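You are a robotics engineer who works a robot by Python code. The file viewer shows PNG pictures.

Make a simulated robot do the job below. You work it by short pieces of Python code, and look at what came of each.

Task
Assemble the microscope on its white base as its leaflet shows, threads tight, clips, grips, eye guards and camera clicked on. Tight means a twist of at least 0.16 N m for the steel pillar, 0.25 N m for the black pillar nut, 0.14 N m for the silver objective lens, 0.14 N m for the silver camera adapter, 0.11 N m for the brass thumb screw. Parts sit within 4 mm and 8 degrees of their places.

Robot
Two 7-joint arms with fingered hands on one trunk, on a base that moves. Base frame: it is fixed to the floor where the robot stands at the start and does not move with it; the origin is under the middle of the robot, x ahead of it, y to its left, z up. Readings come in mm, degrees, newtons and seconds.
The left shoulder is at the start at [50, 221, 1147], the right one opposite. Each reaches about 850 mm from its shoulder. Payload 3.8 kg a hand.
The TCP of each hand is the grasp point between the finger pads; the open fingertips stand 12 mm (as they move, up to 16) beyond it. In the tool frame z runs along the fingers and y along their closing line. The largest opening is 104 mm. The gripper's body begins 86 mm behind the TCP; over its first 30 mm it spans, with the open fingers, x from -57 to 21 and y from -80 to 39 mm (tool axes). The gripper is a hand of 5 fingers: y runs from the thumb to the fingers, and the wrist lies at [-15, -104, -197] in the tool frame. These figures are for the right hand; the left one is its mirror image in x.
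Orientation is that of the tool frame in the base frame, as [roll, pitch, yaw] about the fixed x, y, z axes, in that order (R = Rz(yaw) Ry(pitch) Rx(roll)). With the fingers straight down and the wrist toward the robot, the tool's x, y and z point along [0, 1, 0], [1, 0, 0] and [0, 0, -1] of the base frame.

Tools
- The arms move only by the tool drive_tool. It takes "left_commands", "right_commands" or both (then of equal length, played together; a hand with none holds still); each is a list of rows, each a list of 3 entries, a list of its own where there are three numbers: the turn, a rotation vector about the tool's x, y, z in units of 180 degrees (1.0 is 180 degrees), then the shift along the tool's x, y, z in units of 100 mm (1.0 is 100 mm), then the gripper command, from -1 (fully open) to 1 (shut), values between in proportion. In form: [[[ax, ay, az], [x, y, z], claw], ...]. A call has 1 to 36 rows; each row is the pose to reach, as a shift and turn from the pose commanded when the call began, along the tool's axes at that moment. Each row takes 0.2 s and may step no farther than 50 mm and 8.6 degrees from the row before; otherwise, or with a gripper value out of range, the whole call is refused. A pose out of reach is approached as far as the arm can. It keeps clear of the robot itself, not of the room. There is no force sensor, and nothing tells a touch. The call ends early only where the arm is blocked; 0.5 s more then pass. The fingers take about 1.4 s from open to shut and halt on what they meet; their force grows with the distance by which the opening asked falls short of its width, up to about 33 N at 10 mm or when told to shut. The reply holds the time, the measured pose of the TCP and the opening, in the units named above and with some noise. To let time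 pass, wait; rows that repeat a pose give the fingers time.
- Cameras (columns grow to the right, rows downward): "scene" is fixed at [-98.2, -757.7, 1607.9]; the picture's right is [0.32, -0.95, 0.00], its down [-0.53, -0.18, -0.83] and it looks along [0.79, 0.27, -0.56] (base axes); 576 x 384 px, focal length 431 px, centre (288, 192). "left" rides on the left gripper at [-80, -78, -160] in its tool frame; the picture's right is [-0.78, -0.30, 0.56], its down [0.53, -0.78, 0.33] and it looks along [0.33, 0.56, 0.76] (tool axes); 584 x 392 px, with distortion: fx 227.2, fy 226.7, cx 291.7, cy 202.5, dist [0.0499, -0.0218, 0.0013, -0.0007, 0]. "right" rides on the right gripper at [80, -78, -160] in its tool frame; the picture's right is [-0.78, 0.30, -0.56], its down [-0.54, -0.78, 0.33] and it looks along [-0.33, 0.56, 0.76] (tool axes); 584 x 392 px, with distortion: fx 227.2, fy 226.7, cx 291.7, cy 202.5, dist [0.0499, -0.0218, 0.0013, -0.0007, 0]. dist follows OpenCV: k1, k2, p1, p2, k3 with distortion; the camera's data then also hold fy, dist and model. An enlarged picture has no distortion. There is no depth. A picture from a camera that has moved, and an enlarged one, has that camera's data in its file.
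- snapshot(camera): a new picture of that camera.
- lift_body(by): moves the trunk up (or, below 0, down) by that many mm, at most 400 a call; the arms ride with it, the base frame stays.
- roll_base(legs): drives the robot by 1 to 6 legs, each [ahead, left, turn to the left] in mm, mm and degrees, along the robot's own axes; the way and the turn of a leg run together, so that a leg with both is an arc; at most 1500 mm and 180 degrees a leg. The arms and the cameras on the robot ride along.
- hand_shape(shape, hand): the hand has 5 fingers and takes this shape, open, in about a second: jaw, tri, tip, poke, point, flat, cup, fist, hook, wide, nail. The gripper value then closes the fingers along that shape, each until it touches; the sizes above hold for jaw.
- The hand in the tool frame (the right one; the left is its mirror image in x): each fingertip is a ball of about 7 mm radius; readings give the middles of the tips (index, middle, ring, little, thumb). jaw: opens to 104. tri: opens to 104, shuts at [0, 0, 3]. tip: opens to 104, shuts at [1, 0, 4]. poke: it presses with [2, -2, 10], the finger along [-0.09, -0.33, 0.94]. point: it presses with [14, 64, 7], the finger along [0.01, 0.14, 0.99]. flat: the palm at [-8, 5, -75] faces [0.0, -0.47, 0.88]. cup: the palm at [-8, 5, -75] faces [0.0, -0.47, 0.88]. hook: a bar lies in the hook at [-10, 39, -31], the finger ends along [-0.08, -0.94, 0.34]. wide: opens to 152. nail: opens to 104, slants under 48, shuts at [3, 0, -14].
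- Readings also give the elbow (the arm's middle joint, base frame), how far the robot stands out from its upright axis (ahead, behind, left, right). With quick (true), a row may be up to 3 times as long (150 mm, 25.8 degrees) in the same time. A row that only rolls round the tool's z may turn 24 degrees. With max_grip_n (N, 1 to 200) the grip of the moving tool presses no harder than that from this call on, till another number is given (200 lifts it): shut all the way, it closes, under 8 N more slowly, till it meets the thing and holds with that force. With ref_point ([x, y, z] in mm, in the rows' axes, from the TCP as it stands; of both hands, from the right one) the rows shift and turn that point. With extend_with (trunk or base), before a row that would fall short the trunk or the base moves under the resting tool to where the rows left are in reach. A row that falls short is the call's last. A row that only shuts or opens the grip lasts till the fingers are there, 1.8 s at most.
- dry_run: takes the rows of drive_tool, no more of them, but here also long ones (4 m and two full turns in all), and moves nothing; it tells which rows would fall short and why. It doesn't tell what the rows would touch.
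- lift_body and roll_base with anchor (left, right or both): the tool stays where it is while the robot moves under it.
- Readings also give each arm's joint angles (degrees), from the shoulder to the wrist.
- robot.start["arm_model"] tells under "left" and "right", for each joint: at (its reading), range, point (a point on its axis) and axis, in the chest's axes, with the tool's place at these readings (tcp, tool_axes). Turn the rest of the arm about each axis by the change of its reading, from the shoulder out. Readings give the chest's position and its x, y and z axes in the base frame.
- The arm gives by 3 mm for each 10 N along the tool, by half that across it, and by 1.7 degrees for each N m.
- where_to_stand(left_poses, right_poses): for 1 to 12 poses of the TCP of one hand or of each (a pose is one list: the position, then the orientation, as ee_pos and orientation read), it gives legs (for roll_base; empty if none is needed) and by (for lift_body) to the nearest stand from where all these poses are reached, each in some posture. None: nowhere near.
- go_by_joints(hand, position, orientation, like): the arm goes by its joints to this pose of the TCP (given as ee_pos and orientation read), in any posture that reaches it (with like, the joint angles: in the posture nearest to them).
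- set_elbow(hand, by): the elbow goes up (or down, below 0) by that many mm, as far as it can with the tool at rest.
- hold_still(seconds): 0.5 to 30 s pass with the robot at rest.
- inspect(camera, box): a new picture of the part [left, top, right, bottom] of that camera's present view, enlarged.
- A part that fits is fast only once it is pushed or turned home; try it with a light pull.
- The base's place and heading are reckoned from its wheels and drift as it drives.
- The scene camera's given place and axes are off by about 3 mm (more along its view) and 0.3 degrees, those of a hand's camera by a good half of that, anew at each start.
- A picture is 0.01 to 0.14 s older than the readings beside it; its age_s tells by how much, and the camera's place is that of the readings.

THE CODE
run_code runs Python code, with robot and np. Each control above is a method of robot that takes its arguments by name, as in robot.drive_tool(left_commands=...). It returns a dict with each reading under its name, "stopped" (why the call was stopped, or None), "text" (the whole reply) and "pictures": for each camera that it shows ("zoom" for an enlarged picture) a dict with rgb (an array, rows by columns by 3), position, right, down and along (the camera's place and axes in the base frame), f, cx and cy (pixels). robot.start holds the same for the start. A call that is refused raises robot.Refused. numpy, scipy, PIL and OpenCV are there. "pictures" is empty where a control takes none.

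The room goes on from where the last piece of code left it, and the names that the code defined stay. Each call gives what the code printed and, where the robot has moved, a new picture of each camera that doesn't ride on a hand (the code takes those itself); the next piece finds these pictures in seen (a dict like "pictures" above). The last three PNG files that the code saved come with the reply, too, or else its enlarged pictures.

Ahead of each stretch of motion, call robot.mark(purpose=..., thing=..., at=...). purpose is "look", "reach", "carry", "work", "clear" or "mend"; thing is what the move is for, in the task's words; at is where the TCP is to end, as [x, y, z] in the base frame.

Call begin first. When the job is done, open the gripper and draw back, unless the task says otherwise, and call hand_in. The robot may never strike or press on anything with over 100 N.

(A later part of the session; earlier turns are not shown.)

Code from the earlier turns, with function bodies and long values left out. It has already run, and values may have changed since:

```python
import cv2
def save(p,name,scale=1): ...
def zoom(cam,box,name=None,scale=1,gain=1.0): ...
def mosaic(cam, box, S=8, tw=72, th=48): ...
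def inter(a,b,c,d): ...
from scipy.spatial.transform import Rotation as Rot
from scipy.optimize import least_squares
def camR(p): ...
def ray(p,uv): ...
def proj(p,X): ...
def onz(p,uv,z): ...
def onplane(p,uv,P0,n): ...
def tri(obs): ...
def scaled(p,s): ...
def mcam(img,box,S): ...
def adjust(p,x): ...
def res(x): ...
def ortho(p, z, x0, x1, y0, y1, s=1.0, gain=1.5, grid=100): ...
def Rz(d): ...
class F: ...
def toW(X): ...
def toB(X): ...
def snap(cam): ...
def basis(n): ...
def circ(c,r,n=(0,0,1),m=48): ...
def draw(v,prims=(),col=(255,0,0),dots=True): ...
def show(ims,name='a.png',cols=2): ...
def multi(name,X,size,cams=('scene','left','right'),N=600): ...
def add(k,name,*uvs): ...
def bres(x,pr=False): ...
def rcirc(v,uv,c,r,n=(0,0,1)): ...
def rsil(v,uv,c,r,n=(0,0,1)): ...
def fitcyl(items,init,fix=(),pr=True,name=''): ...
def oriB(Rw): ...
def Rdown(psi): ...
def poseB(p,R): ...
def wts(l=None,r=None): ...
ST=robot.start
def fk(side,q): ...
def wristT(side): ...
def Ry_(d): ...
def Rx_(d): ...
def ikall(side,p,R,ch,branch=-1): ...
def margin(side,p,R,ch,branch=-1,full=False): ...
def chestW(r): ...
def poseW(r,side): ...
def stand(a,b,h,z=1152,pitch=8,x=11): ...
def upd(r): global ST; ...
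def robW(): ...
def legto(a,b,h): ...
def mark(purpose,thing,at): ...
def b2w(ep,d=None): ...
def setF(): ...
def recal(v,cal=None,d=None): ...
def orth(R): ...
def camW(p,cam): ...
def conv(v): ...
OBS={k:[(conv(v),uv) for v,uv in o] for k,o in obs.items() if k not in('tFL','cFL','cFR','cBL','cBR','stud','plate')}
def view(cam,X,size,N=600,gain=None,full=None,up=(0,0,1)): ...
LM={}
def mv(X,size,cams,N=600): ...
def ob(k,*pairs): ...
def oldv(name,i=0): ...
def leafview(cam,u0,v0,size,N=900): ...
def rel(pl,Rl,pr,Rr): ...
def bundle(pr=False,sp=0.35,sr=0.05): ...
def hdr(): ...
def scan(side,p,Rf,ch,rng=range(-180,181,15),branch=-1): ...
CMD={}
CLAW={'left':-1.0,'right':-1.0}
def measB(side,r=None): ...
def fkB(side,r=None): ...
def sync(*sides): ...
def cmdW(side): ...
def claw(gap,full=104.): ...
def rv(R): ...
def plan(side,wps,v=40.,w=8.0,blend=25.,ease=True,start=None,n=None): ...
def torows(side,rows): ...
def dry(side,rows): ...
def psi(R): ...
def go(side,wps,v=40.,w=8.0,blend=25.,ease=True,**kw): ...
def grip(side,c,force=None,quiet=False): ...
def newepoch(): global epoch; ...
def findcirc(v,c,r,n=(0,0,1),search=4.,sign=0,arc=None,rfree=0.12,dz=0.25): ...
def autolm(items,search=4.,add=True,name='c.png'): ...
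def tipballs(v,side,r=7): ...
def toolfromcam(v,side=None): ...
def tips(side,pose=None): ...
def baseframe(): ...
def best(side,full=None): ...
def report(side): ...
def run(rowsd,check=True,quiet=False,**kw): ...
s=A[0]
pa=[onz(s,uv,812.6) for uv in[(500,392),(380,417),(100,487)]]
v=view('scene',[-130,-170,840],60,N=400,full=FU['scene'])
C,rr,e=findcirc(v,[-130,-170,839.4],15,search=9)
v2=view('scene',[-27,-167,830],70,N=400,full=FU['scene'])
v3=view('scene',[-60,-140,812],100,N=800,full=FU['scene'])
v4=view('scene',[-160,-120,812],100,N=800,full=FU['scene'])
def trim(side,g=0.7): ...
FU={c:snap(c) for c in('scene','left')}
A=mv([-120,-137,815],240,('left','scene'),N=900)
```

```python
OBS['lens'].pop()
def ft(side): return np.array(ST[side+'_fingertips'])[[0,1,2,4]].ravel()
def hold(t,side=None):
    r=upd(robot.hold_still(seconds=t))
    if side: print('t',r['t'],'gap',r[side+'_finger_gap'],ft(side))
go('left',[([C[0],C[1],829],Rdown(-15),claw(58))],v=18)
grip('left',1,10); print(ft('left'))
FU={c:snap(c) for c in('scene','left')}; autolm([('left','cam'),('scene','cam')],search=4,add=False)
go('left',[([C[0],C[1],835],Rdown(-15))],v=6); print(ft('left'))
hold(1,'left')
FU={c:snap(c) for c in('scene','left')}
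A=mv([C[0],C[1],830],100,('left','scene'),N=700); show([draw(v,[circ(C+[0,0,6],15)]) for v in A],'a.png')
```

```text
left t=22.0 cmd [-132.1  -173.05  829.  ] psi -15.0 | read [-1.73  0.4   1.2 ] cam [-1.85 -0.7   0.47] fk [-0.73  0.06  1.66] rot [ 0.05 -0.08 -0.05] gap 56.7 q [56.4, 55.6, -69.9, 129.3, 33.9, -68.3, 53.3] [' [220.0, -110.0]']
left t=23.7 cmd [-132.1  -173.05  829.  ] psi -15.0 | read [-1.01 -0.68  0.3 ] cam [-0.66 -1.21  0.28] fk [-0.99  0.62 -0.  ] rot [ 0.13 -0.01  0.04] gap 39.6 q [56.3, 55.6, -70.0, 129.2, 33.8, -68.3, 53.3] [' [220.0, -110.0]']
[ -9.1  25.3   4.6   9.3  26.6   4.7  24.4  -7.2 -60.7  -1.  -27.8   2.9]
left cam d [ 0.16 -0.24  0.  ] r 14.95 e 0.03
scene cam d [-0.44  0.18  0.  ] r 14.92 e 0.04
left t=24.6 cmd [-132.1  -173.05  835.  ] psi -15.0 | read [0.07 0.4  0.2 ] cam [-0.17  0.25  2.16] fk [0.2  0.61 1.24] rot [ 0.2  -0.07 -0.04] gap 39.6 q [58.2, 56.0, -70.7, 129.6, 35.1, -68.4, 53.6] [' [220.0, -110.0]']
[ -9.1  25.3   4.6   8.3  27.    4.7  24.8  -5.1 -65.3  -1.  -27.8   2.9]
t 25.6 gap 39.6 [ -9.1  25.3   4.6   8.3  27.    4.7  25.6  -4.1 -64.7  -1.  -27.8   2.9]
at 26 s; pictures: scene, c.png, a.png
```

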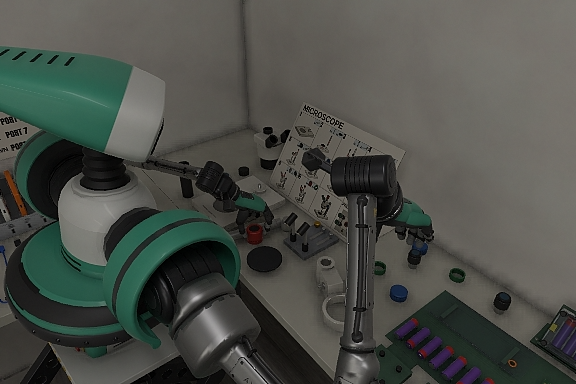

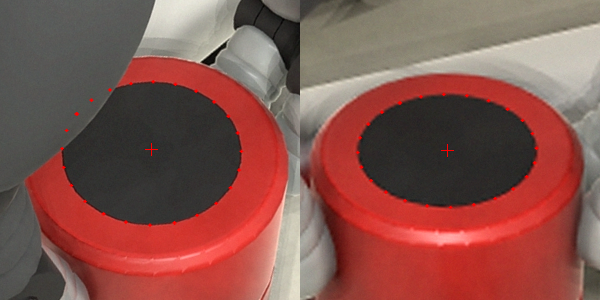

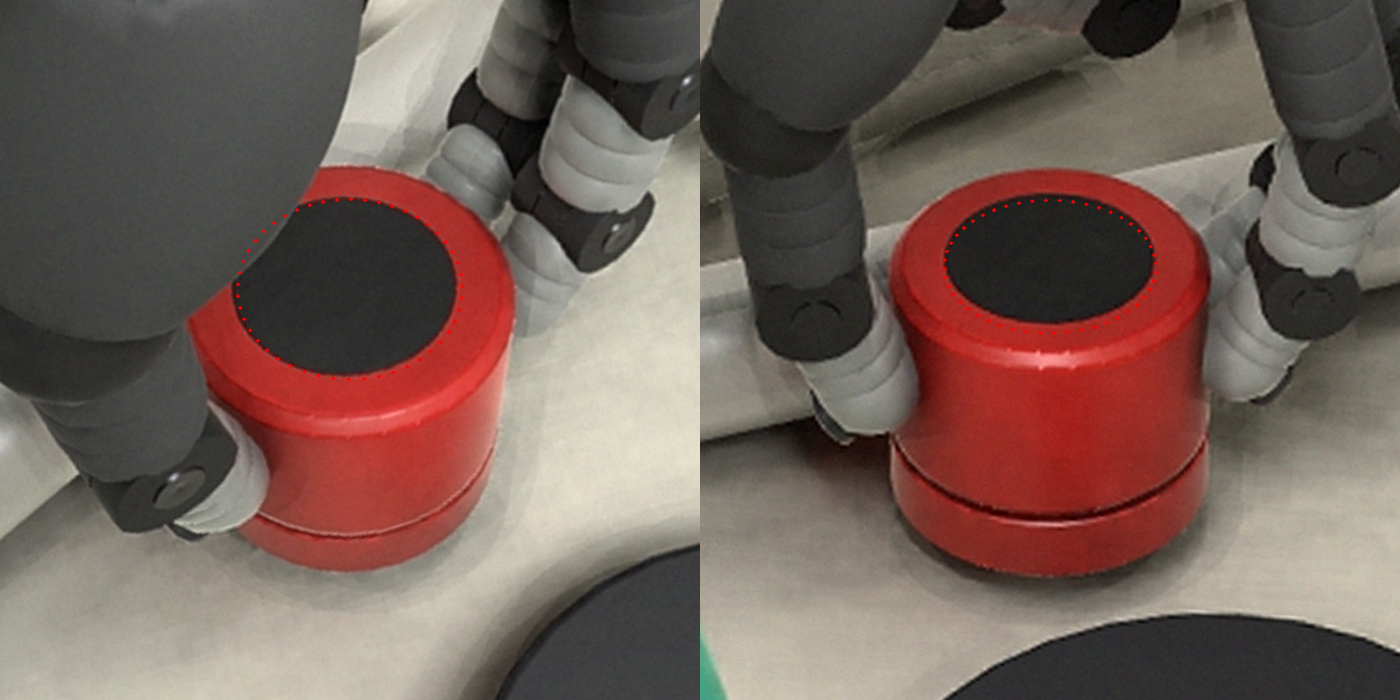

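```python
CP=np.array([22,-146,0.])
mark('mend','red camera',CP+[0,0,829])
go('left',[([C[0],C[1],888],Rdown(-20)),(CP+[0,0,888],Rdown(-85)),(CP+[0,0,840],Rdown(-85)),(CP+[0,0,828.3],Rdown(-85))],v=[22,30,20,6],blend=20); print(ft('left'))
def camtop():
    f=snap('left'); v=view('left',CP+[0,0,839.4],50,N=400,full=f); c,rr,e=findcirc(v,CP+[0,0,839.4],15,search=4); p,R=toolfromcam(f); print('  top in tool',R.T@(c-p),'r %.2f'%rr); return v
v0=camtop()
grip('left',1,30); print(ft('left')); camtop()
hold(1,'left'); camtop()
hold(2,'left'); v1=camtop()
show([v0,v1],'a.png')
```

```text
left t=29.3 cmd [  22.  -146.   828.3] psi -85.0 | read [-0.24 -1.08  1.9 ] cam [-1.77 -2.36  0.43] fk [ 0.97 -1.03  1.56] rot [0.2  0.02 0.03] gap 38.9 q [73.3, 28.2, -65.2, 59.5, 99.1, -74.0, -69.2] [' [30.0, -200.0]']
[ -9.1  25.3   4.6   8.8  26.8   4.2  25.6  -4.1 -64.7  -1.  -27.8   2.9]
  top in tool [  0.41  -0.31 -10.67] r 14.87
left t=30.0 cmd [  22.  -146.   828.3] psi -85.0 | read [ 0.01 -0.92  1.8 ] cam [-1.58 -2.21  0.32] fk [ 0.35 -0.48  0.61] rot [ 0.2  -0.05  0.09] gap 34.4 q [73.2, 28.3, -65.2, 59.6, 99.1, -74.0, -69.2] [' [30.0, -200.0]']
[ -9.1  25.3   4.6   8.8  26.8   4.2  25.6  -4.1 -64.7  -1.1 -25.3   3. ]
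  top in tool [  0.63   0.55 -10.78] r 14.87
t 31.0 gap 32.3 [-10.4  23.5   4.2   9.2  26.1   4.4  25.6  -4.1 -64.7  -1.1 -27.5   2.7]
  top in tool [  0.71   0.16 -10.6 ] r 14.86
t 33.0 gap 32.3 [-10.4  23.5   4.2   9.2  26.1   4.4  25.6  -4.1 -64.7  -1.1 -27.5   2.7]
  top in tool [  0.71   0.17 -10.6 ] r 14.86
at 33 s; pictures: scene, a.png
```

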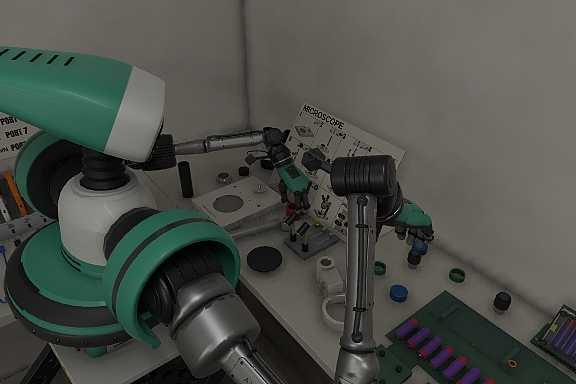

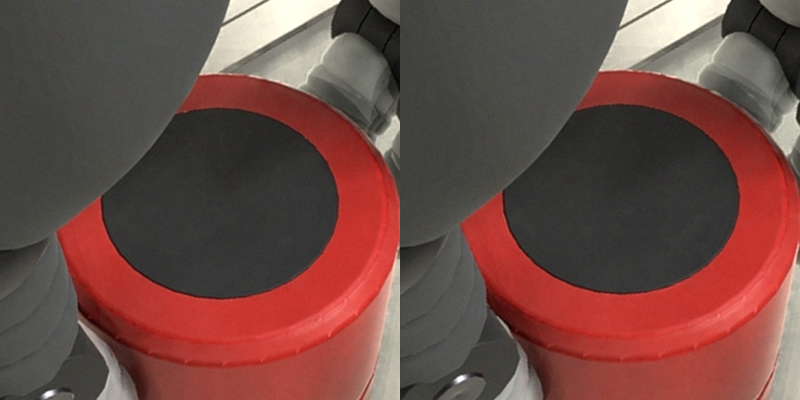

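```python
mark('clear','red camera',CP+[0,0,880])
grip('left',claw(56),200,quiet=True)
go('left',[(CP+[0,0,870],Rdown(-85)),([-115,-138,885],Rdown(-103.7),-1)],v=[20,35],blend=15)
r=upd(robot.hand_shape(shape='jaw',hand='left')); CLAW['left']=-1.; print(r['left_fingertips'])
FU={c:snap(c) for c in('scene','left')}
A=mv([-115,-137,812],240,('left','scene'),N=900); show(A,'a.png')
v=view('scene',CP+[0,0,839.4],50,N=400,full=FU['scene']); c,rr,e=findcirc(v,CP+[0,0,839.4],15,search=4); print(c,rr,e); LM['cam']=c; OBS['old2_cam']=OBS.pop('cam')
```

```text
left t=36.6 cmd [-115. -138.  885.] psi -103.7 | read [-2.68 -0.25  1.8 ] cam [-3.23 -2.63  1.7 ] fk [-2.63 -0.86  2.49] rot [-0.07 -0.21  0.09] gap 94.0 q [67.5, 49.1, -61.2, 97.7, 105.1, -82.0, -67.3] [' [120.0, -210.0]']
[[-6.1, 58.6, 3.1], [11.1, 59.1, 3.6], [29.6, 50.2, 2.4], [42.9, 46.9, -13.8], [-0.1, -59.9, 1.9]]
[  24.12 -150.18  839.4 ] 14.938747890032518 0.0439743555230832
at 38 s; pictures: scene, a.png
```

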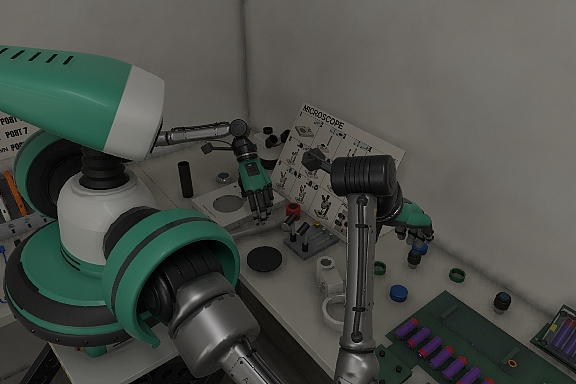

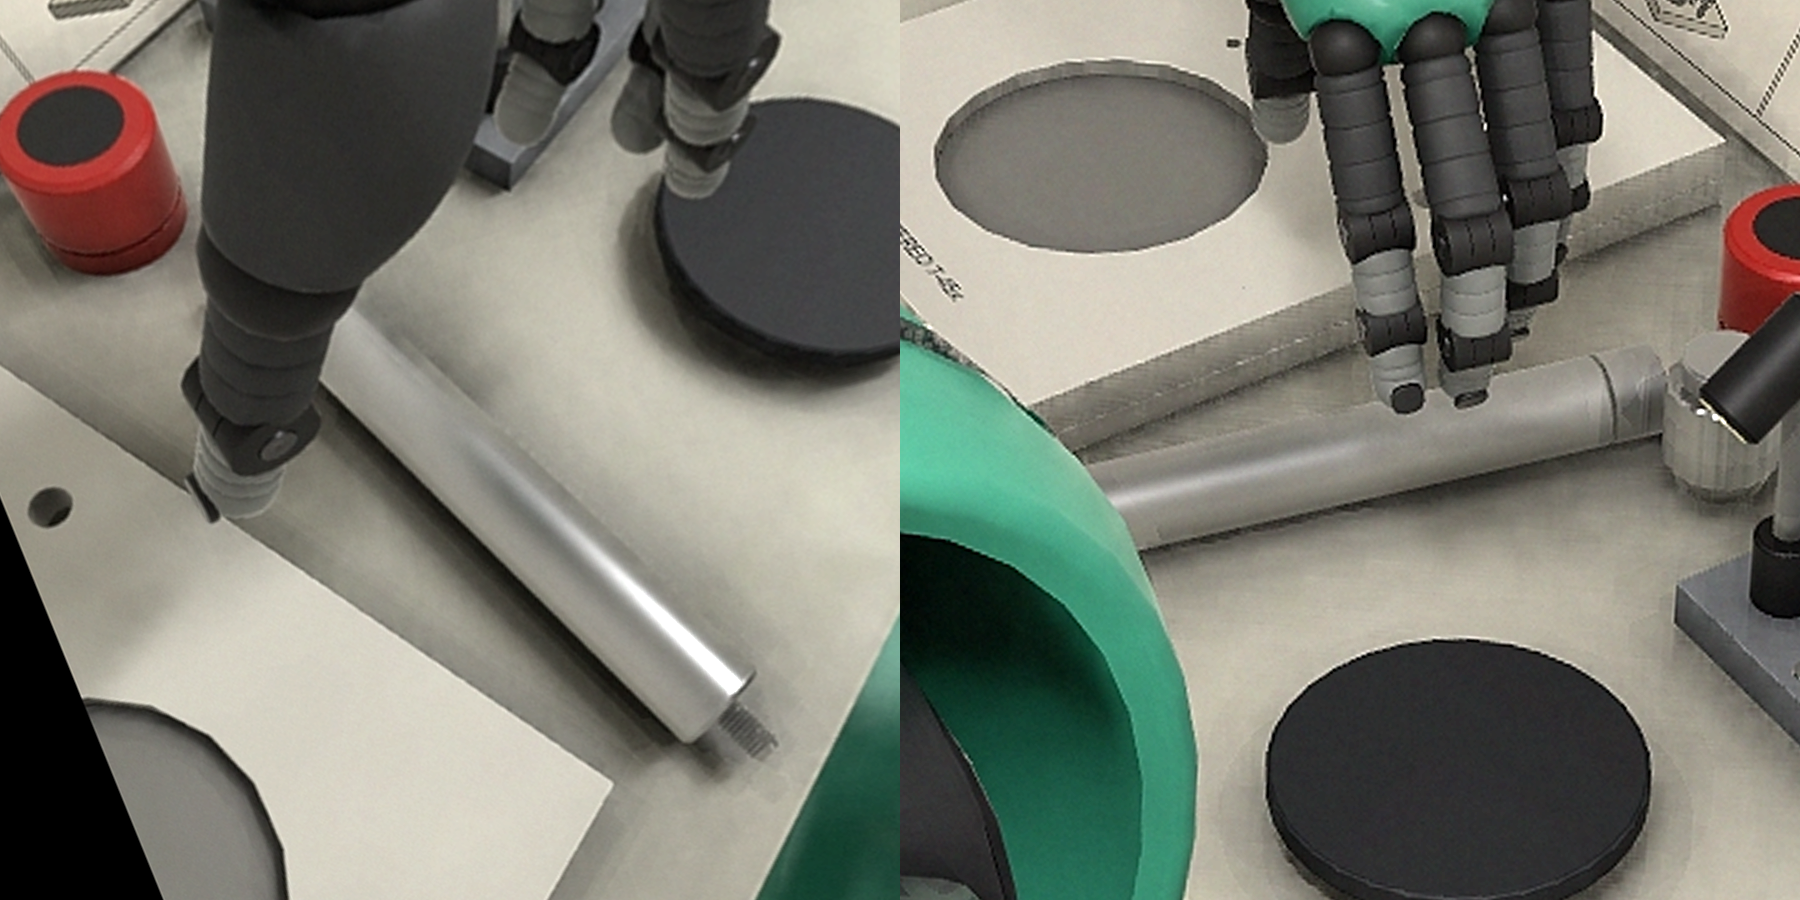

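```python
autolm([('left','cam'),('scene','cam'),('left','lampR'),('scene','clipR')],search=5)
bundle(['cam','lampR','lampL','clipL','clipR'])
l,s=[recal(v) for v in A]
def fitline(items,c,n,r,pr=True,freer=False):
    """silhouette points of a cylinder -> point near c and direction"""
    c=np.array(c,float); n=np.array(n,float)/np.linalg.norm(n); e1,e2=basis(n)
    def un(x): m=n+x[2]*e1+x[3]*e2; return c+x[0]*e1+x[1]*e2,m/np.linalg.norm(m),r+(x[4] if freer else 0)
    def f(x): cc,m,rr=un(x); return np.r_[[rsil(v,uv,cc,rr,m) for v,uv in items],x*[.01,.01,.5,.5,.01]]
    so=least_squares(f,np.zeros(5)); o=un(so.x)
    if pr: print('line',o[0],np.round(o[1],4),round(o[2],2),'res',so.fun[:-5])
    return o
pc_,pn_,_=fitline([(l,(322,383)),(l,(357,310)),(l,(686,741)),(l,(752,672)),(l,(500,557)),(s,(200,459)),(s,(260,545)),(s,(690,357)),(s,(700,444))],[-119,-137,812.6],[-.972,.236,0],12.4)
def along(v,uv,c,n):
    o,d=ray(v,uv); A_=np.c_[n,-d]; t=np.linalg.lstsq(A_,o-c,rcond=None)[0]; return t[0]
print('stud tip',along(l,(766,746),pc_,pn_),'top',along(l,(721,707),pc_,pn_),'ring',along(s,(697,400),pc_,pn_), np.degrees(np.arctan2(-pn_[1],-pn_[0])))
```

```text
left cam d [-1.98  1.41  0.  ] r 14.92 e 0.01
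scene cam d [-0.   -0.01  0.  ] r 14.94 e 0.04
left lampR d [-2.18  0.8   0.  ] r 5.27 e 0.03
scene clipR d [0.38 2.3  0.  ] r 2.56 e 0.17
scene [-2.97 -1.72  6.81 -0.43  0.24  0.08] +- [1.8  1.66 2.24 0.08 0.09 0.08]
left [-0.93  1.01  0.93 -0.18 -0.02 -0.04] +- [0.99 0.67 1.44 0.07 0.09 0.08]
right [-0.21  0.76  0.46 -0.06 -0.01 -0.15] +- [1.04 0.9  1.52 0.09 0.07 0.08]
EP [-4.22 -1.45  0.13] cost 95.6 n 148
lampL [-44.57  72.51 822.24] [0.18 0.48 0.19 0.31 0.17]
clipL [-51.29  32.4  822.16] [0.05 0.13 0.05 0.12 0.09]
clipR [-51.14 -23.61 822.67] [0.39 0.08 0.13 0.22 0.38 0.17 1.24]
lampR [-43.86 -63.62 822.5 ] [0.19 0.27 0.08 0.09 0.2  0.16 0.14]
k1 [  29.31 -556.54  818.34] [1.12 0.83 0.23 0.21]
g1 [  56.66 -466.55  815.91] [0.49 0.72 0.66 0.17 0.45]
blkC [ -84.44 -476.67  854.18] [0.8  0.66 0.62]
blkD [-100.11 -414.75  853.84] [0.99 0.47 0.61]
shaftL [-124.73 -435.35  831.02] [0.75 0.35 0.42]
old_adapter [ -27.57 -166.04  840.22] [0.23 0.22 0.31 0.74 0.5  0.32]
cam [  23.89 -149.08  838.7 ] [0.08 0.08]
line [-118.88 -136.49  810.83] [-0.98  0.21  0.01] 12.4 res [-1.3  -1.69 -0.73 -1.42 -1.2   0.43  0.27 -0.52 -0.67]
stud tip 101.28952068061568 top 88.3484024381534 ring -74.02518337596524 -11.90719561269483
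at 38 s; pictures: c.png
```

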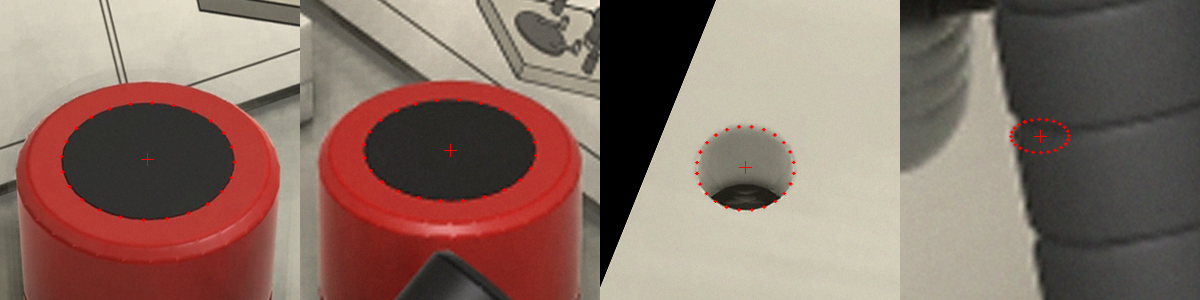

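```python
OBS['clipR'].pop(); ZT=799.8
_bundle=bundle
def bundle(pr=False): _bundle(pr,sp=0.8,sr=0.06)
bundle(['cam'])
print(trim('left',0.6))
G=np.array([-120.5,-136.0,813.3]); RG=Rdown(-102.5)
mark('mend','steel pillar',G)
go('left',[(G+[0,0,32],RG,claw(46)),(G,RG,claw(42))],v=[14,10]); print(ft('left'))
FU={c:snap(c) for c in('scene','left')}
A=mv(G,110,('left','scene'),N=700); show(A,'a.png')
```

```text
scene [-2.59 -1.39  6.21 -0.41  0.24  0.09] +- [2.03 1.72 2.74 0.08 0.1  0.09]
left [-0.83  0.81  0.62 -0.17 -0.03 -0.02] +- [1.05 0.77 1.57 0.08 0.1  0.09]
right [-0.07  0.95  0.23 -0.06 -0.   -0.14] +- [1.14 1.06 1.7  0.1  0.08 0.09]
EP [-3.96 -1.76  0.13] cost 86.5 n 147
k1 [  29.44 -557.02  818.48] [1.13 0.78 0.22 0.27]
g1 [  56.81 -467.02  816.07] [0.49 0.71 0.66 0.17 0.43]
blkC [ -84.3  -477.12  854.29] [0.79 0.65 0.61]
blkD [ -99.96 -415.18  853.96] [0.99 0.47 0.62]
shaftL [-124.58 -435.78  831.11] [0.74 0.34 0.43]
old_adapter [ -27.31 -166.35  840.3 ] [0.25 0.21 0.33 0.72 0.44 0.35]
cam [  24.14 -149.41  838.87] [0.09 0.09]
[-1.62 -0.91  1.11]
left t=39.8 cmd [-120.5 -136.   813.3] psi -102.5 | read [ 0.24 -0.87  0.3 ] cam [-1.05 -0.93 -0.39] fk [-0.86 -0.24  0.16] rot [ 0.04 -0.07 -0.06] gap 41.6 q [62.0, 48.6, -65.1, 94.2, 102.0, -75.3, -72.7] [' [120.0, -210.0]']
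[ -5.6  27.9   3.4  10.6  29.8   3.6  27.2  28.3  -0.1   0.2 -30.    2.5]
at 40 s; pictures: scene, a.png
```

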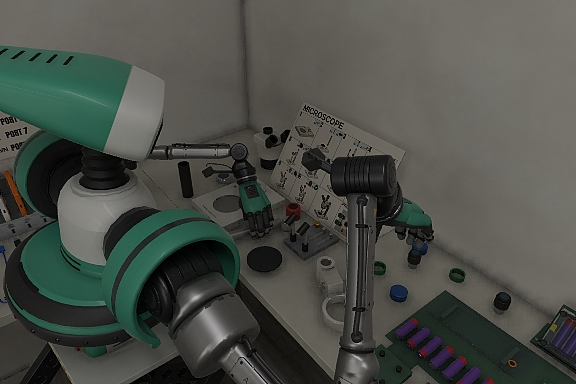

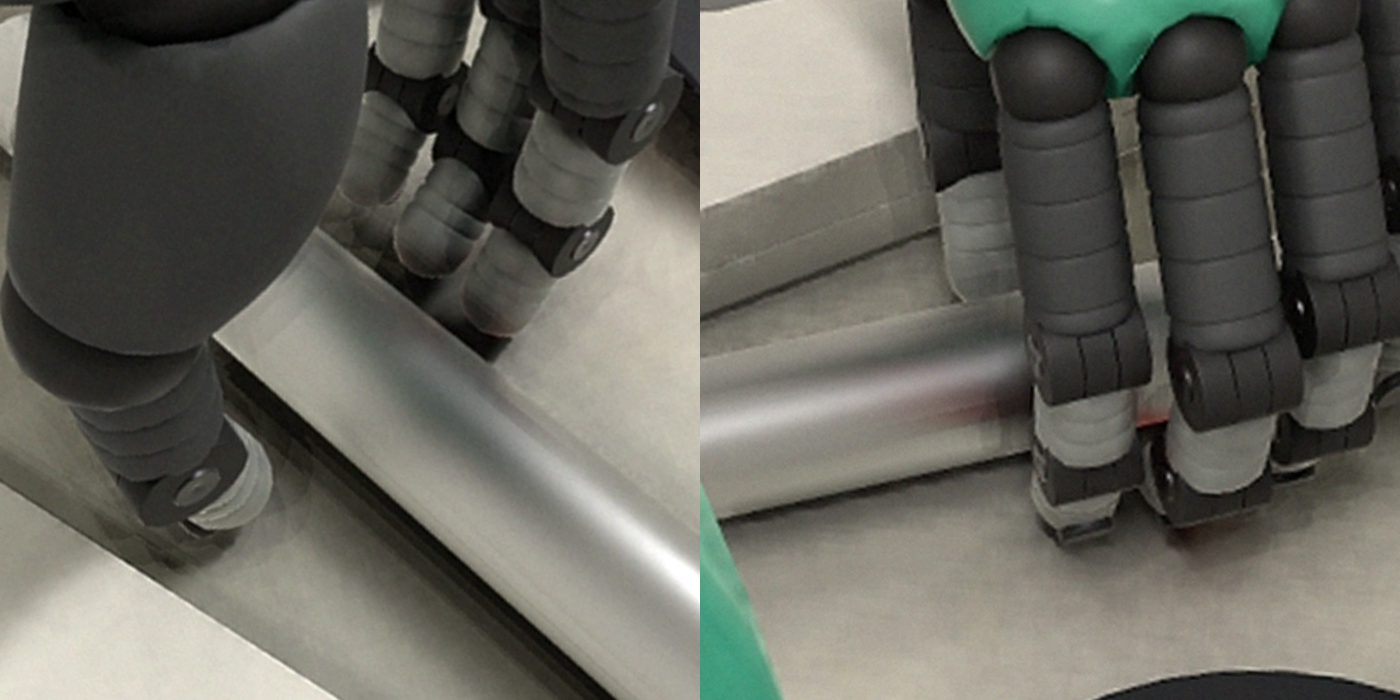

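```python
grip('left',1,20); print(ft('left'))
go('left',[(G+[0,0,12],RG)],v=4); print(ft('left'))
hold(1,'left')
FU={c:snap(c) for c in('scene','left')}
A=mv(G+[0,0,12],240,('left','scene'),N=900)
p,R=toolfromcam(FU['left']); c=p+R@[0,0,0]
show([draw(v,[circ(c+R[:,0]*s,12.4,R[:,0]) for s in(-86,-40,40,76,90)]) for v in A],'a.png')
```

```text
left t=41.5 cmd [-120.5 -136.   813.3] psi -102.5 | read [-0.12 -0.87  0.1 ] cam [-1.01 -1.8   0.44] fk [-0.77 -0.33  0.14] rot [ 0.05 -0.09 -0.22] gap 18.7 q [62.0, 48.6, -65.1, 94.2, 102.0, -75.3, -72.9] [' [120.0, -210.0]']
[ -5.2  16.2   3.9  11.   16.4   4.   26.9  16.9   1.1   0.8 -17.5   3.5]
left t=43.5 cmd [-120.5 -136.   825.3] psi -102.5 | read [ 2.46  0.49 -1.1 ] cam [-0.02 -0.35 -0.53] fk [1.24 0.52 0.24] rot [-0.04 -0.04 -0.08] gap 17.5 q [62.8, 48.9, -64.3, 94.9, 102.4, -76.3, -71.9] [' [120.0, -210.0]']
[ -6.1  16.9   3.9  10.9  16.2   4.4  27.6  14.6   0.6  -1.4 -16.6   3.1]
t 44.5 gap 17.0 [ -6.1  16.9   3.9  10.9  16.2   4.4  27.6  14.9   1.5  -1.5 -16.5   2.6]
at 45 s; pictures: scene, a.png
```

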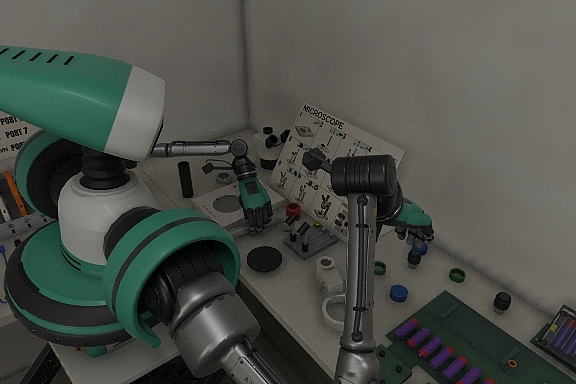

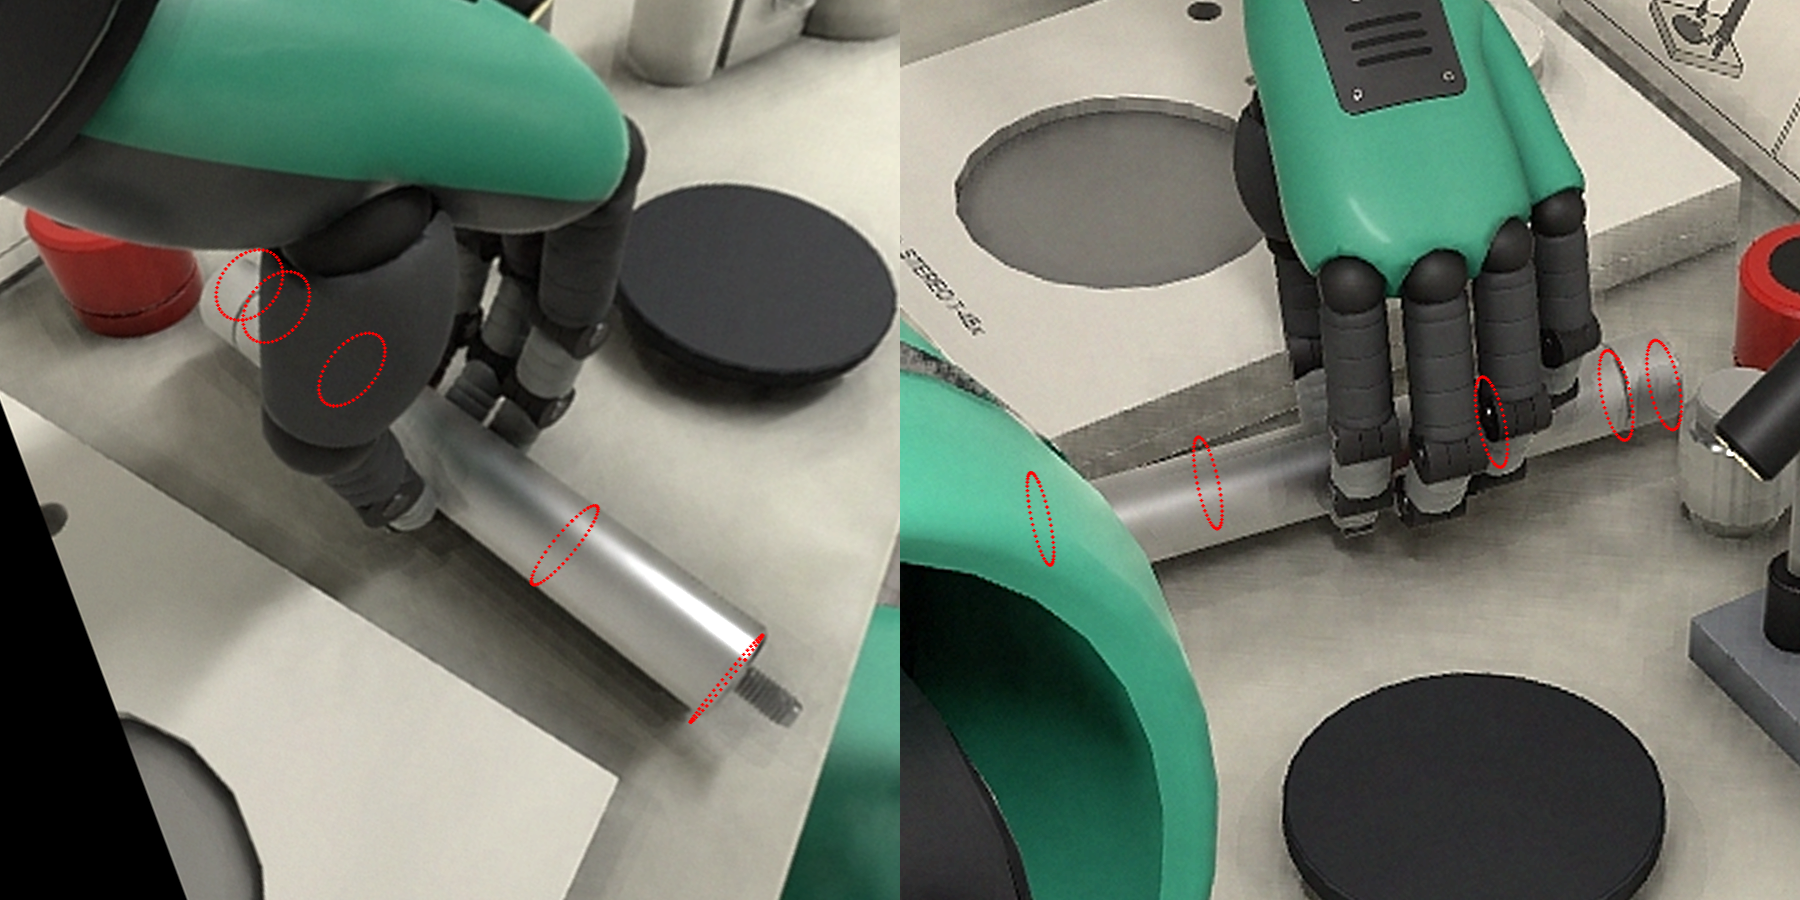

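```python
def toolview(side,x,size,N=500,f=None):
    f=f or snap(side); p,R=toolfromcam(f); return view(side,p+R@np.array(x,float),size,N=N,full=f,up=-R[:,2])
a0=toolview('left',[-88,0,5],60); b0=toolview('left',[82,-3,-3],60)
hold(2,'left')
a1=toolview('left',[-88,0,5],60); b1=toolview('left',[82,-3,-3],60)
def shift(a,b):
    g=lambda v:cv2.cvtColor(v['rgb'],cv2.COLOR_RGB2GRAY).astype(np.float32)
    return np.array(cv2.phaseCorrelate(g(a),g(b),cv2.createHanningWindow(g(a).shape[::-1],cv2.CV_32F))[0])
print(shift(a0,a1)*60/500,shift(b0,b1)*60/500)
FU['scene']=snap('scene'); s1=view('scene',[-42,-153,826],60,N=500,full=FU['scene']); s2=view('scene',[-165,-125,820],60,N=500,full=FU['scene'])
show([a0,b0,s1,a1,b1,s2],'a.png',3)
```

```text
t 46.5 gap 17.0 [ -5.8  15.3   4.   10.9  16.2   4.4  27.6  14.9   1.5   0.1 -18.5   3.2]
[-0.    0.99] [-0.01  0.03]
at 47 s; pictures: scene, a.png
```

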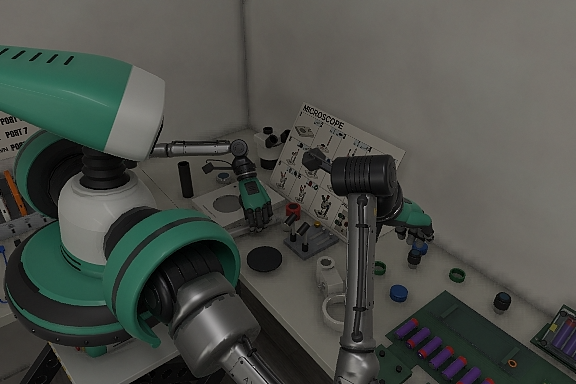

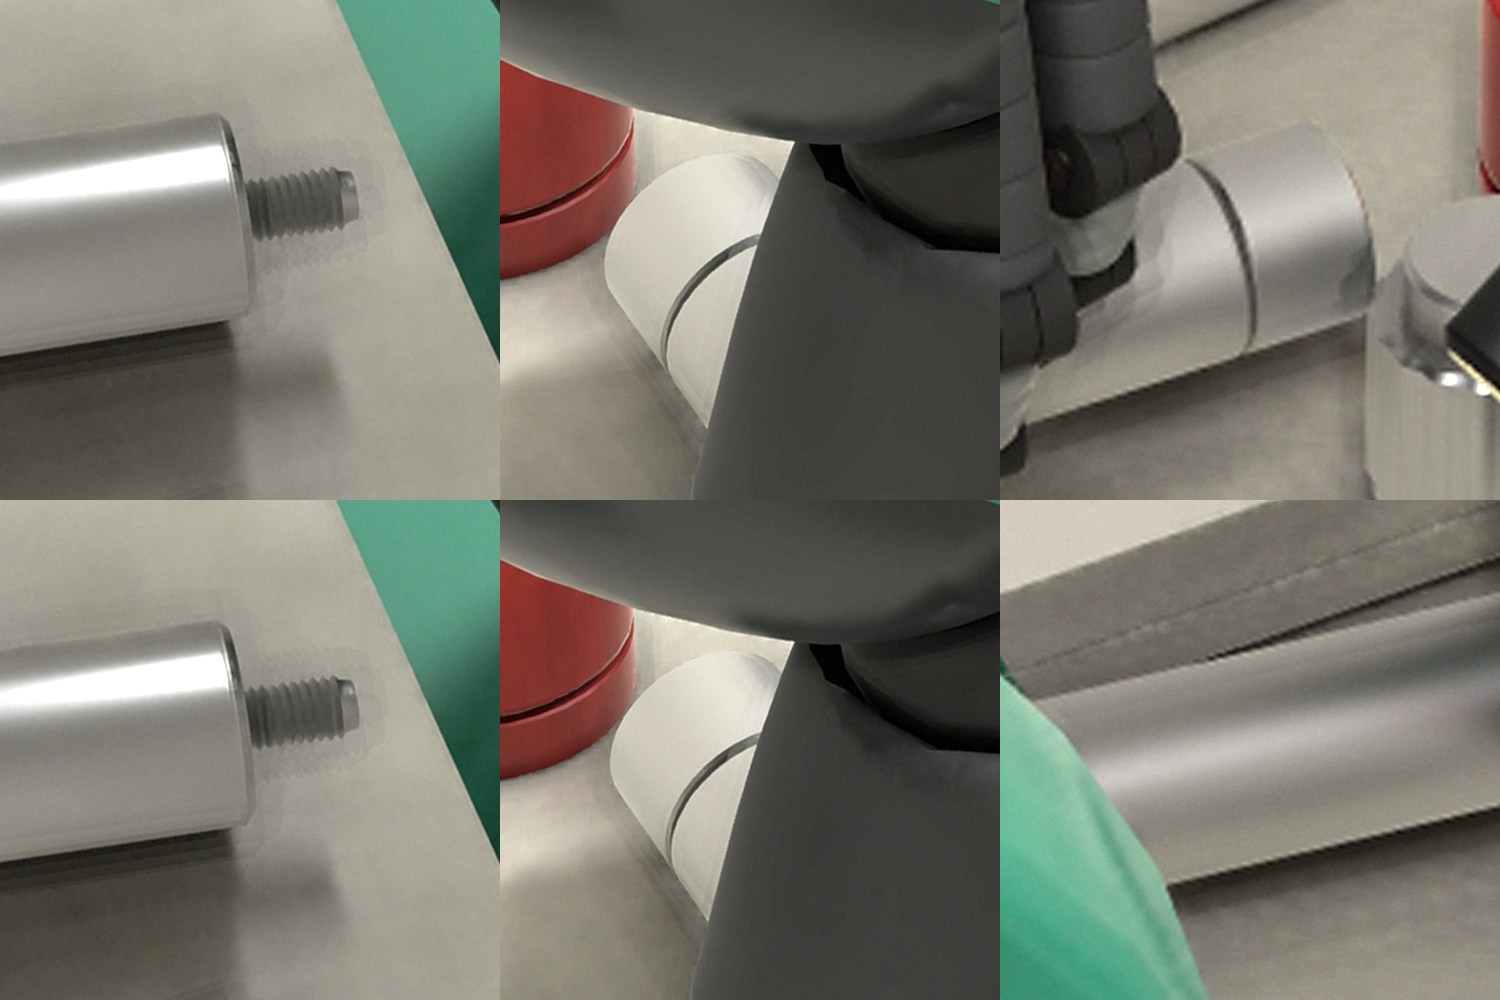

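```python
def Rt_(ps,tau): return Rdown(ps)@Ry_(-tau)
def RhL(phi): return Rt_(phi+90,90)
ch=chestW(ST); hdr(); BC,BY=baseframe(); PA=BC+[55,0,0]; PA[2]=0; print(BC,BY)
for br in(-1,1): print('%-22s'%('handshake %d'%br),scan('left',PA+[0,0,940],RhL,ch,branch=br))
wps=[(G+[0,0,110],Rt_(-95,5)),([-90,-105,975],Rt_(-35,35)),([-35,-45,985],Rt_(25,68)),(PA+[0,0,975],Rt_(70,90)),(PA+[0,0,950],Rt_(70,90))]
rows=plan('left',wps,v=[25,30,30,30,12],w=7.5,blend=30); print(len(rows))
for p,R,c in rows[::3]:
    m,q,el=margin('left',p,R,ch,full=True); m2=margin('left',p,R,ch,1)
    print(p,'wrist',p+R@wristT('left'),'bot',p+R@[90,0,0],round(m),round(m2),np.round(q))
print(dry('left',rows))
```

```text
-18 -17 -15 -14 -12 -11 -90 -75 -60 -45 -30 -15   0  15  30  45  60  75  90  10  12  13  15  16  18
[-47.43   4.15 822.49] 0.28839584799625584
handshake -1             .   .   .   .   .  24  23  29  48  37  28  24  17   5   2   0   .   .   .   .   .   .   .   .   .
handshake 1              .   .   .   .   .  20  30  42  48  37  31  27  23  14   7   4   7   .   .   .   .   .   .   .   .
33
[-120.5  -136.    833.16] wrist [ -82.92  -37.09 1030.28] bot [ -32.44 -154.56  832.53] 48 48 [ 81.  52. -87.  96. 114. -67. -74.]
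[-120.1  -135.59  903.43] wrist [ -79.71  -34.89 1099.09] bot [ -30.9  -145.77  897.15] 44 46 [ 90.  54. -87.  98. 119. -71. -63.]
[-112.47 -127.83  935.33] wrist [ -76.08   -6.4  1119.68] bot [ -25.4  -114.61  916.76] 42 45 [ 89.  56. -83.  97. 122. -71. -49.]
[-103.15 -118.37  952.7 ] wrist [ -82.81   26.34 1122.11] bot [-29.23 -79.78 918.83] 44 32 [ 79.  59. -70.  96. 120. -70. -30.]
[ -92.16 -106.97  966.84] wrist [ -96.72   52.97 1123.21] bot [-41.19 -50.29 918.99] 46 20 [ 66.  61. -54.  98. 114. -68.  -9.]
[-77.54 -91.37 976.47] wrist [-127.74   83.06 1107.27] bot [-49.67 -30.5  916.32] 42 25 [ 43.  60. -28. 102. 106. -64.   7.]
[-60.06 -72.33 980.44] wrist [-165.65   98.68 1078.73] bot [-52.36 -18.48 908.74] 36 30 [ 24.  60. -11. 108. 101. -50.  22.]
[-42.41 -52.96 982.84] wrist [-198.86   91.   1052.51] bot [-51.39 -14.27 902.09] 29 29 [ 10.  59.  -3. 115.  87. -35.  45.]
[-24.08 -32.33 982.05] wrist [-224.11   60.24 1020.44] bot [-37.22 -10.37 895.77] 23 23 [  2.  56.  -2. 121.  42. -22.  93.]
[ -5.88 -11.38 977.86] wrist [-228.44   11.01  982.24] bot [-12.88  -3.25 888.51] 20 18 [ -46.  125.   15.  122.  -31.  -63. -133.]
[  7.56   4.14 964.3 ] wrist [-213.55  -26.54  949.3 ] bot [  7.56   4.14 874.3 ] 23 25 [  96.   64. -124.  117.  -30.  -73. -147.]
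every row is in reach
left fingertips at the last pose, as now bent (base frame): [[998.0, -291.0, 956.0], [998.0, -291.0, 939.0], [996.0, -289.0, 923.0], [987.0, -280.0, 907.0], [970.0, -310.0, 950.0]]
at 47 s; pictures: scene
```

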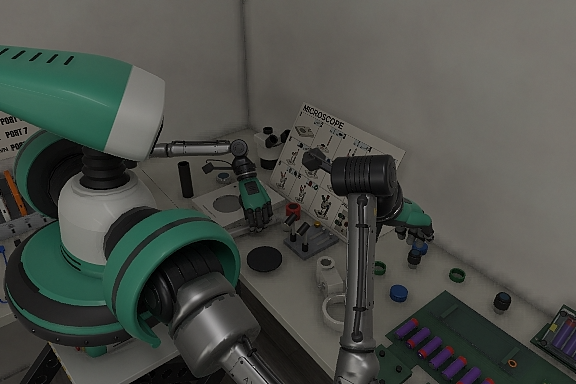

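```python
mark('mend','steel pillar',PA+[0,0,950])
run({'left':rows[:21]}); print(ft('left'),'elbow',toW(ST['left_elbow']))
if ST['left_finger_gap']>12 and toW(ST['left_elbow'])[2]>950:
    run({'left':rows[21:]}); print(ft('left'),'elbow',toW(ST['left_elbow']))
FU={c:snap(c) for c in('scene','left')}
A=mv(PA+[0,0,940],260,('left','scene'),N=900); show(A,'a.png')
```

```text
left t=51.2 cmd [-48.26 -59.43 982.36] psi 10.7 | read [ 2.79  0.06 -1.16] cam [ 2.06  0.55 -2.32] fk [ 2.6   1.02 -0.4 ] rot [ 0.03  0.06 -0.04] gap 15.9 q [52.2, 81.5, -55.3, 112.2, 123.5, -18.8, 21.6] [' [0.0, 0.0]']
[ -5.8  15.3   4.   11.8  16.4   3.9  27.   15.5   0.3   0.9 -18.2   3.3] elbow [-496.26  197.79 1107.9 ]
left t=55.6 cmd [  7.57   4.15 950.  ] psi 70.0 | read [ 0.3  -0.53  2.1 ] cam [-0.08  1.11  1.27] fk [1.16 0.83 2.15] rot [ 0.14  0.34 -0.29] gap 15.8 q [2.0, 9.6, 0.7, 115.9, -27.6, -24.4, 125.1] [' [300.0, -150.0]']
[ -5.8  15.3   4.   12.5  14.8   3.9  27.5  15.3  -0.3   0.5 -17.9   3.8] elbow [-531.89  -38.97  854.8 ]
at 56 s; pictures: scene, a.png
```

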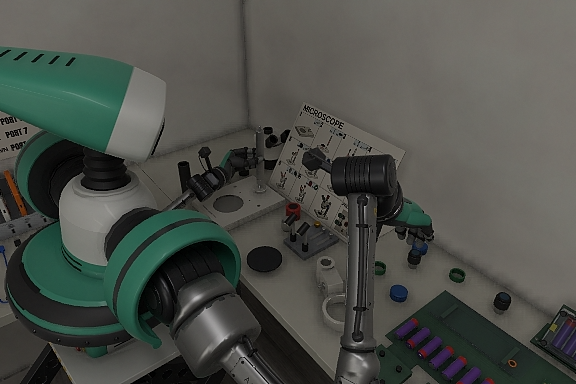

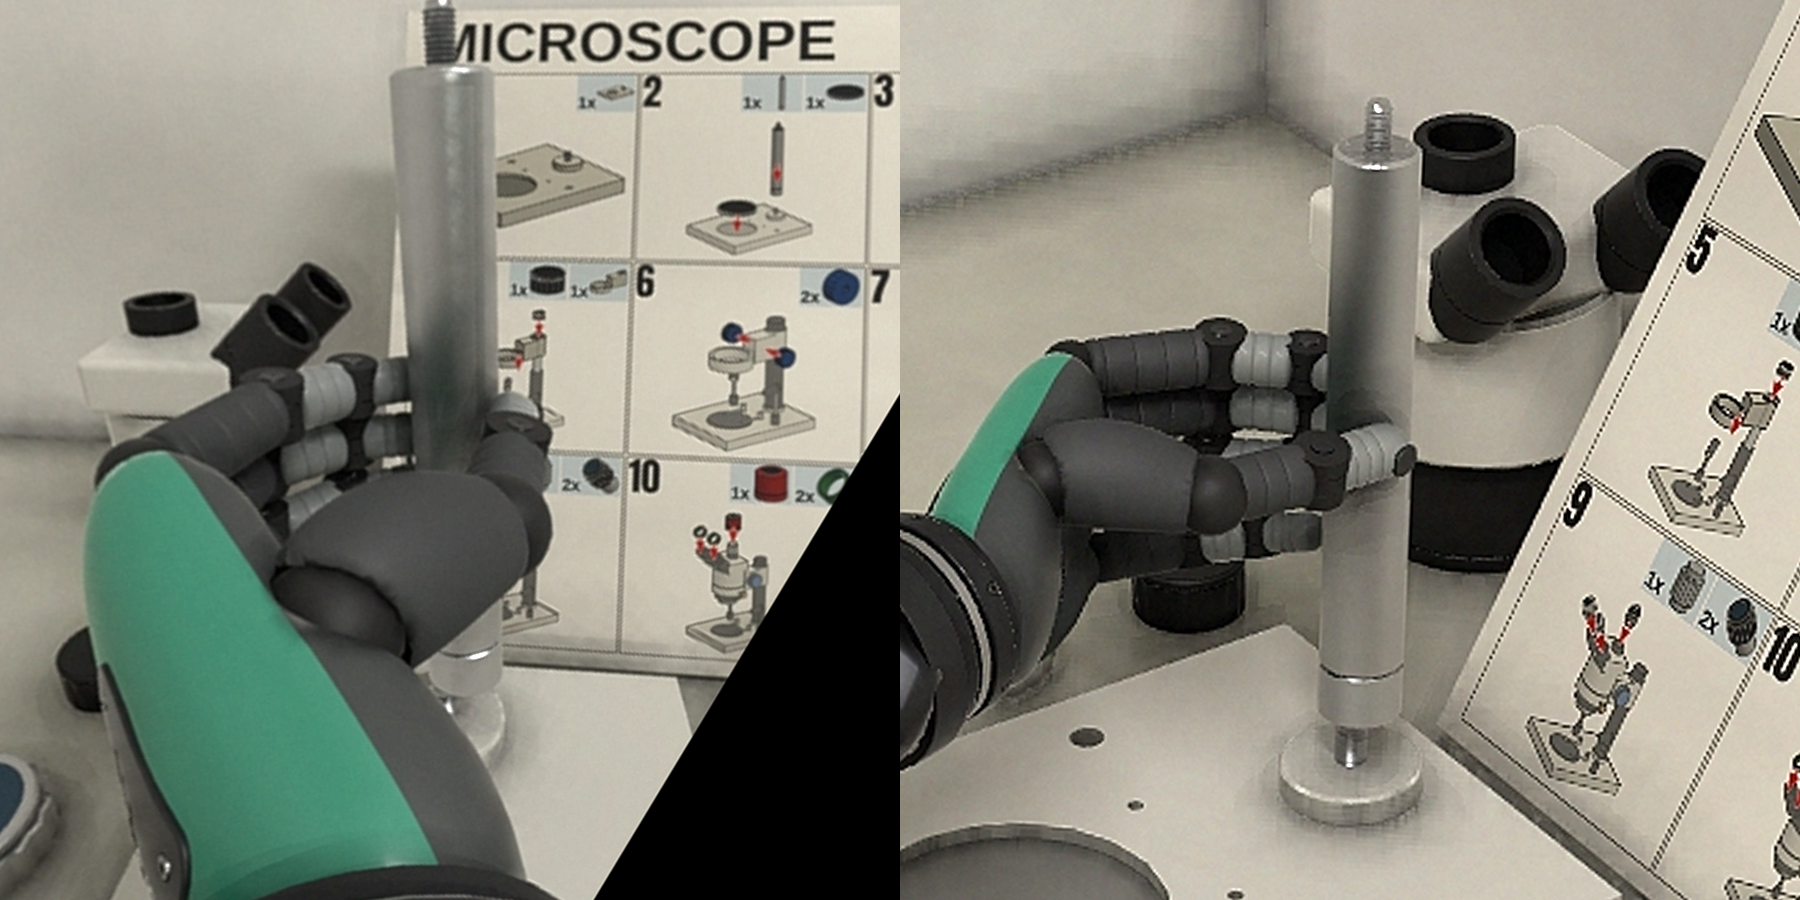

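```python
mark('mend','steel pillar',PA+[0,0,950])
r=upd(robot.set_elbow(hand='left',by=90)); report('left'); print('elbow',toW(ST['left_elbow']),r['text'].split('\n')[-3:])
FU={c:snap(c) for c in('scene','left')}
A=mv(PA+[0,0,855],70,('left','scene'),N=700)+mv(PA+[0,0,1035],70,('left','scene'),N=700); show(A,'a.png')
```

```text
left t=57.0 cmd [  7.57   4.15 950.  ] psi 70.0 | read [ 1.08 -0.25 -0.1 ] cam [1.17 1.21 0.67] fk [ 1.5  -0.31  1.35] rot [ 0.11  0.29 -0.25] gap 15.8 q [8.6, 42.9, -20.9, 115.6, -43.4, -43.5, 170.9] []
elbow [-513.03  105.09  924.  ] ['stands out: [613.0, 381.0, 492.0, 575.0]', 'chest position: [348.5, -256.9, 1152.1]', 'chest axes: [[0.8751, -0.4626, -0.142], [0.4672, 0.8841, -0.0005], [0.1258, -0.0659, 0.9899]]']
at 57 s; pictures: scene, a.png
```

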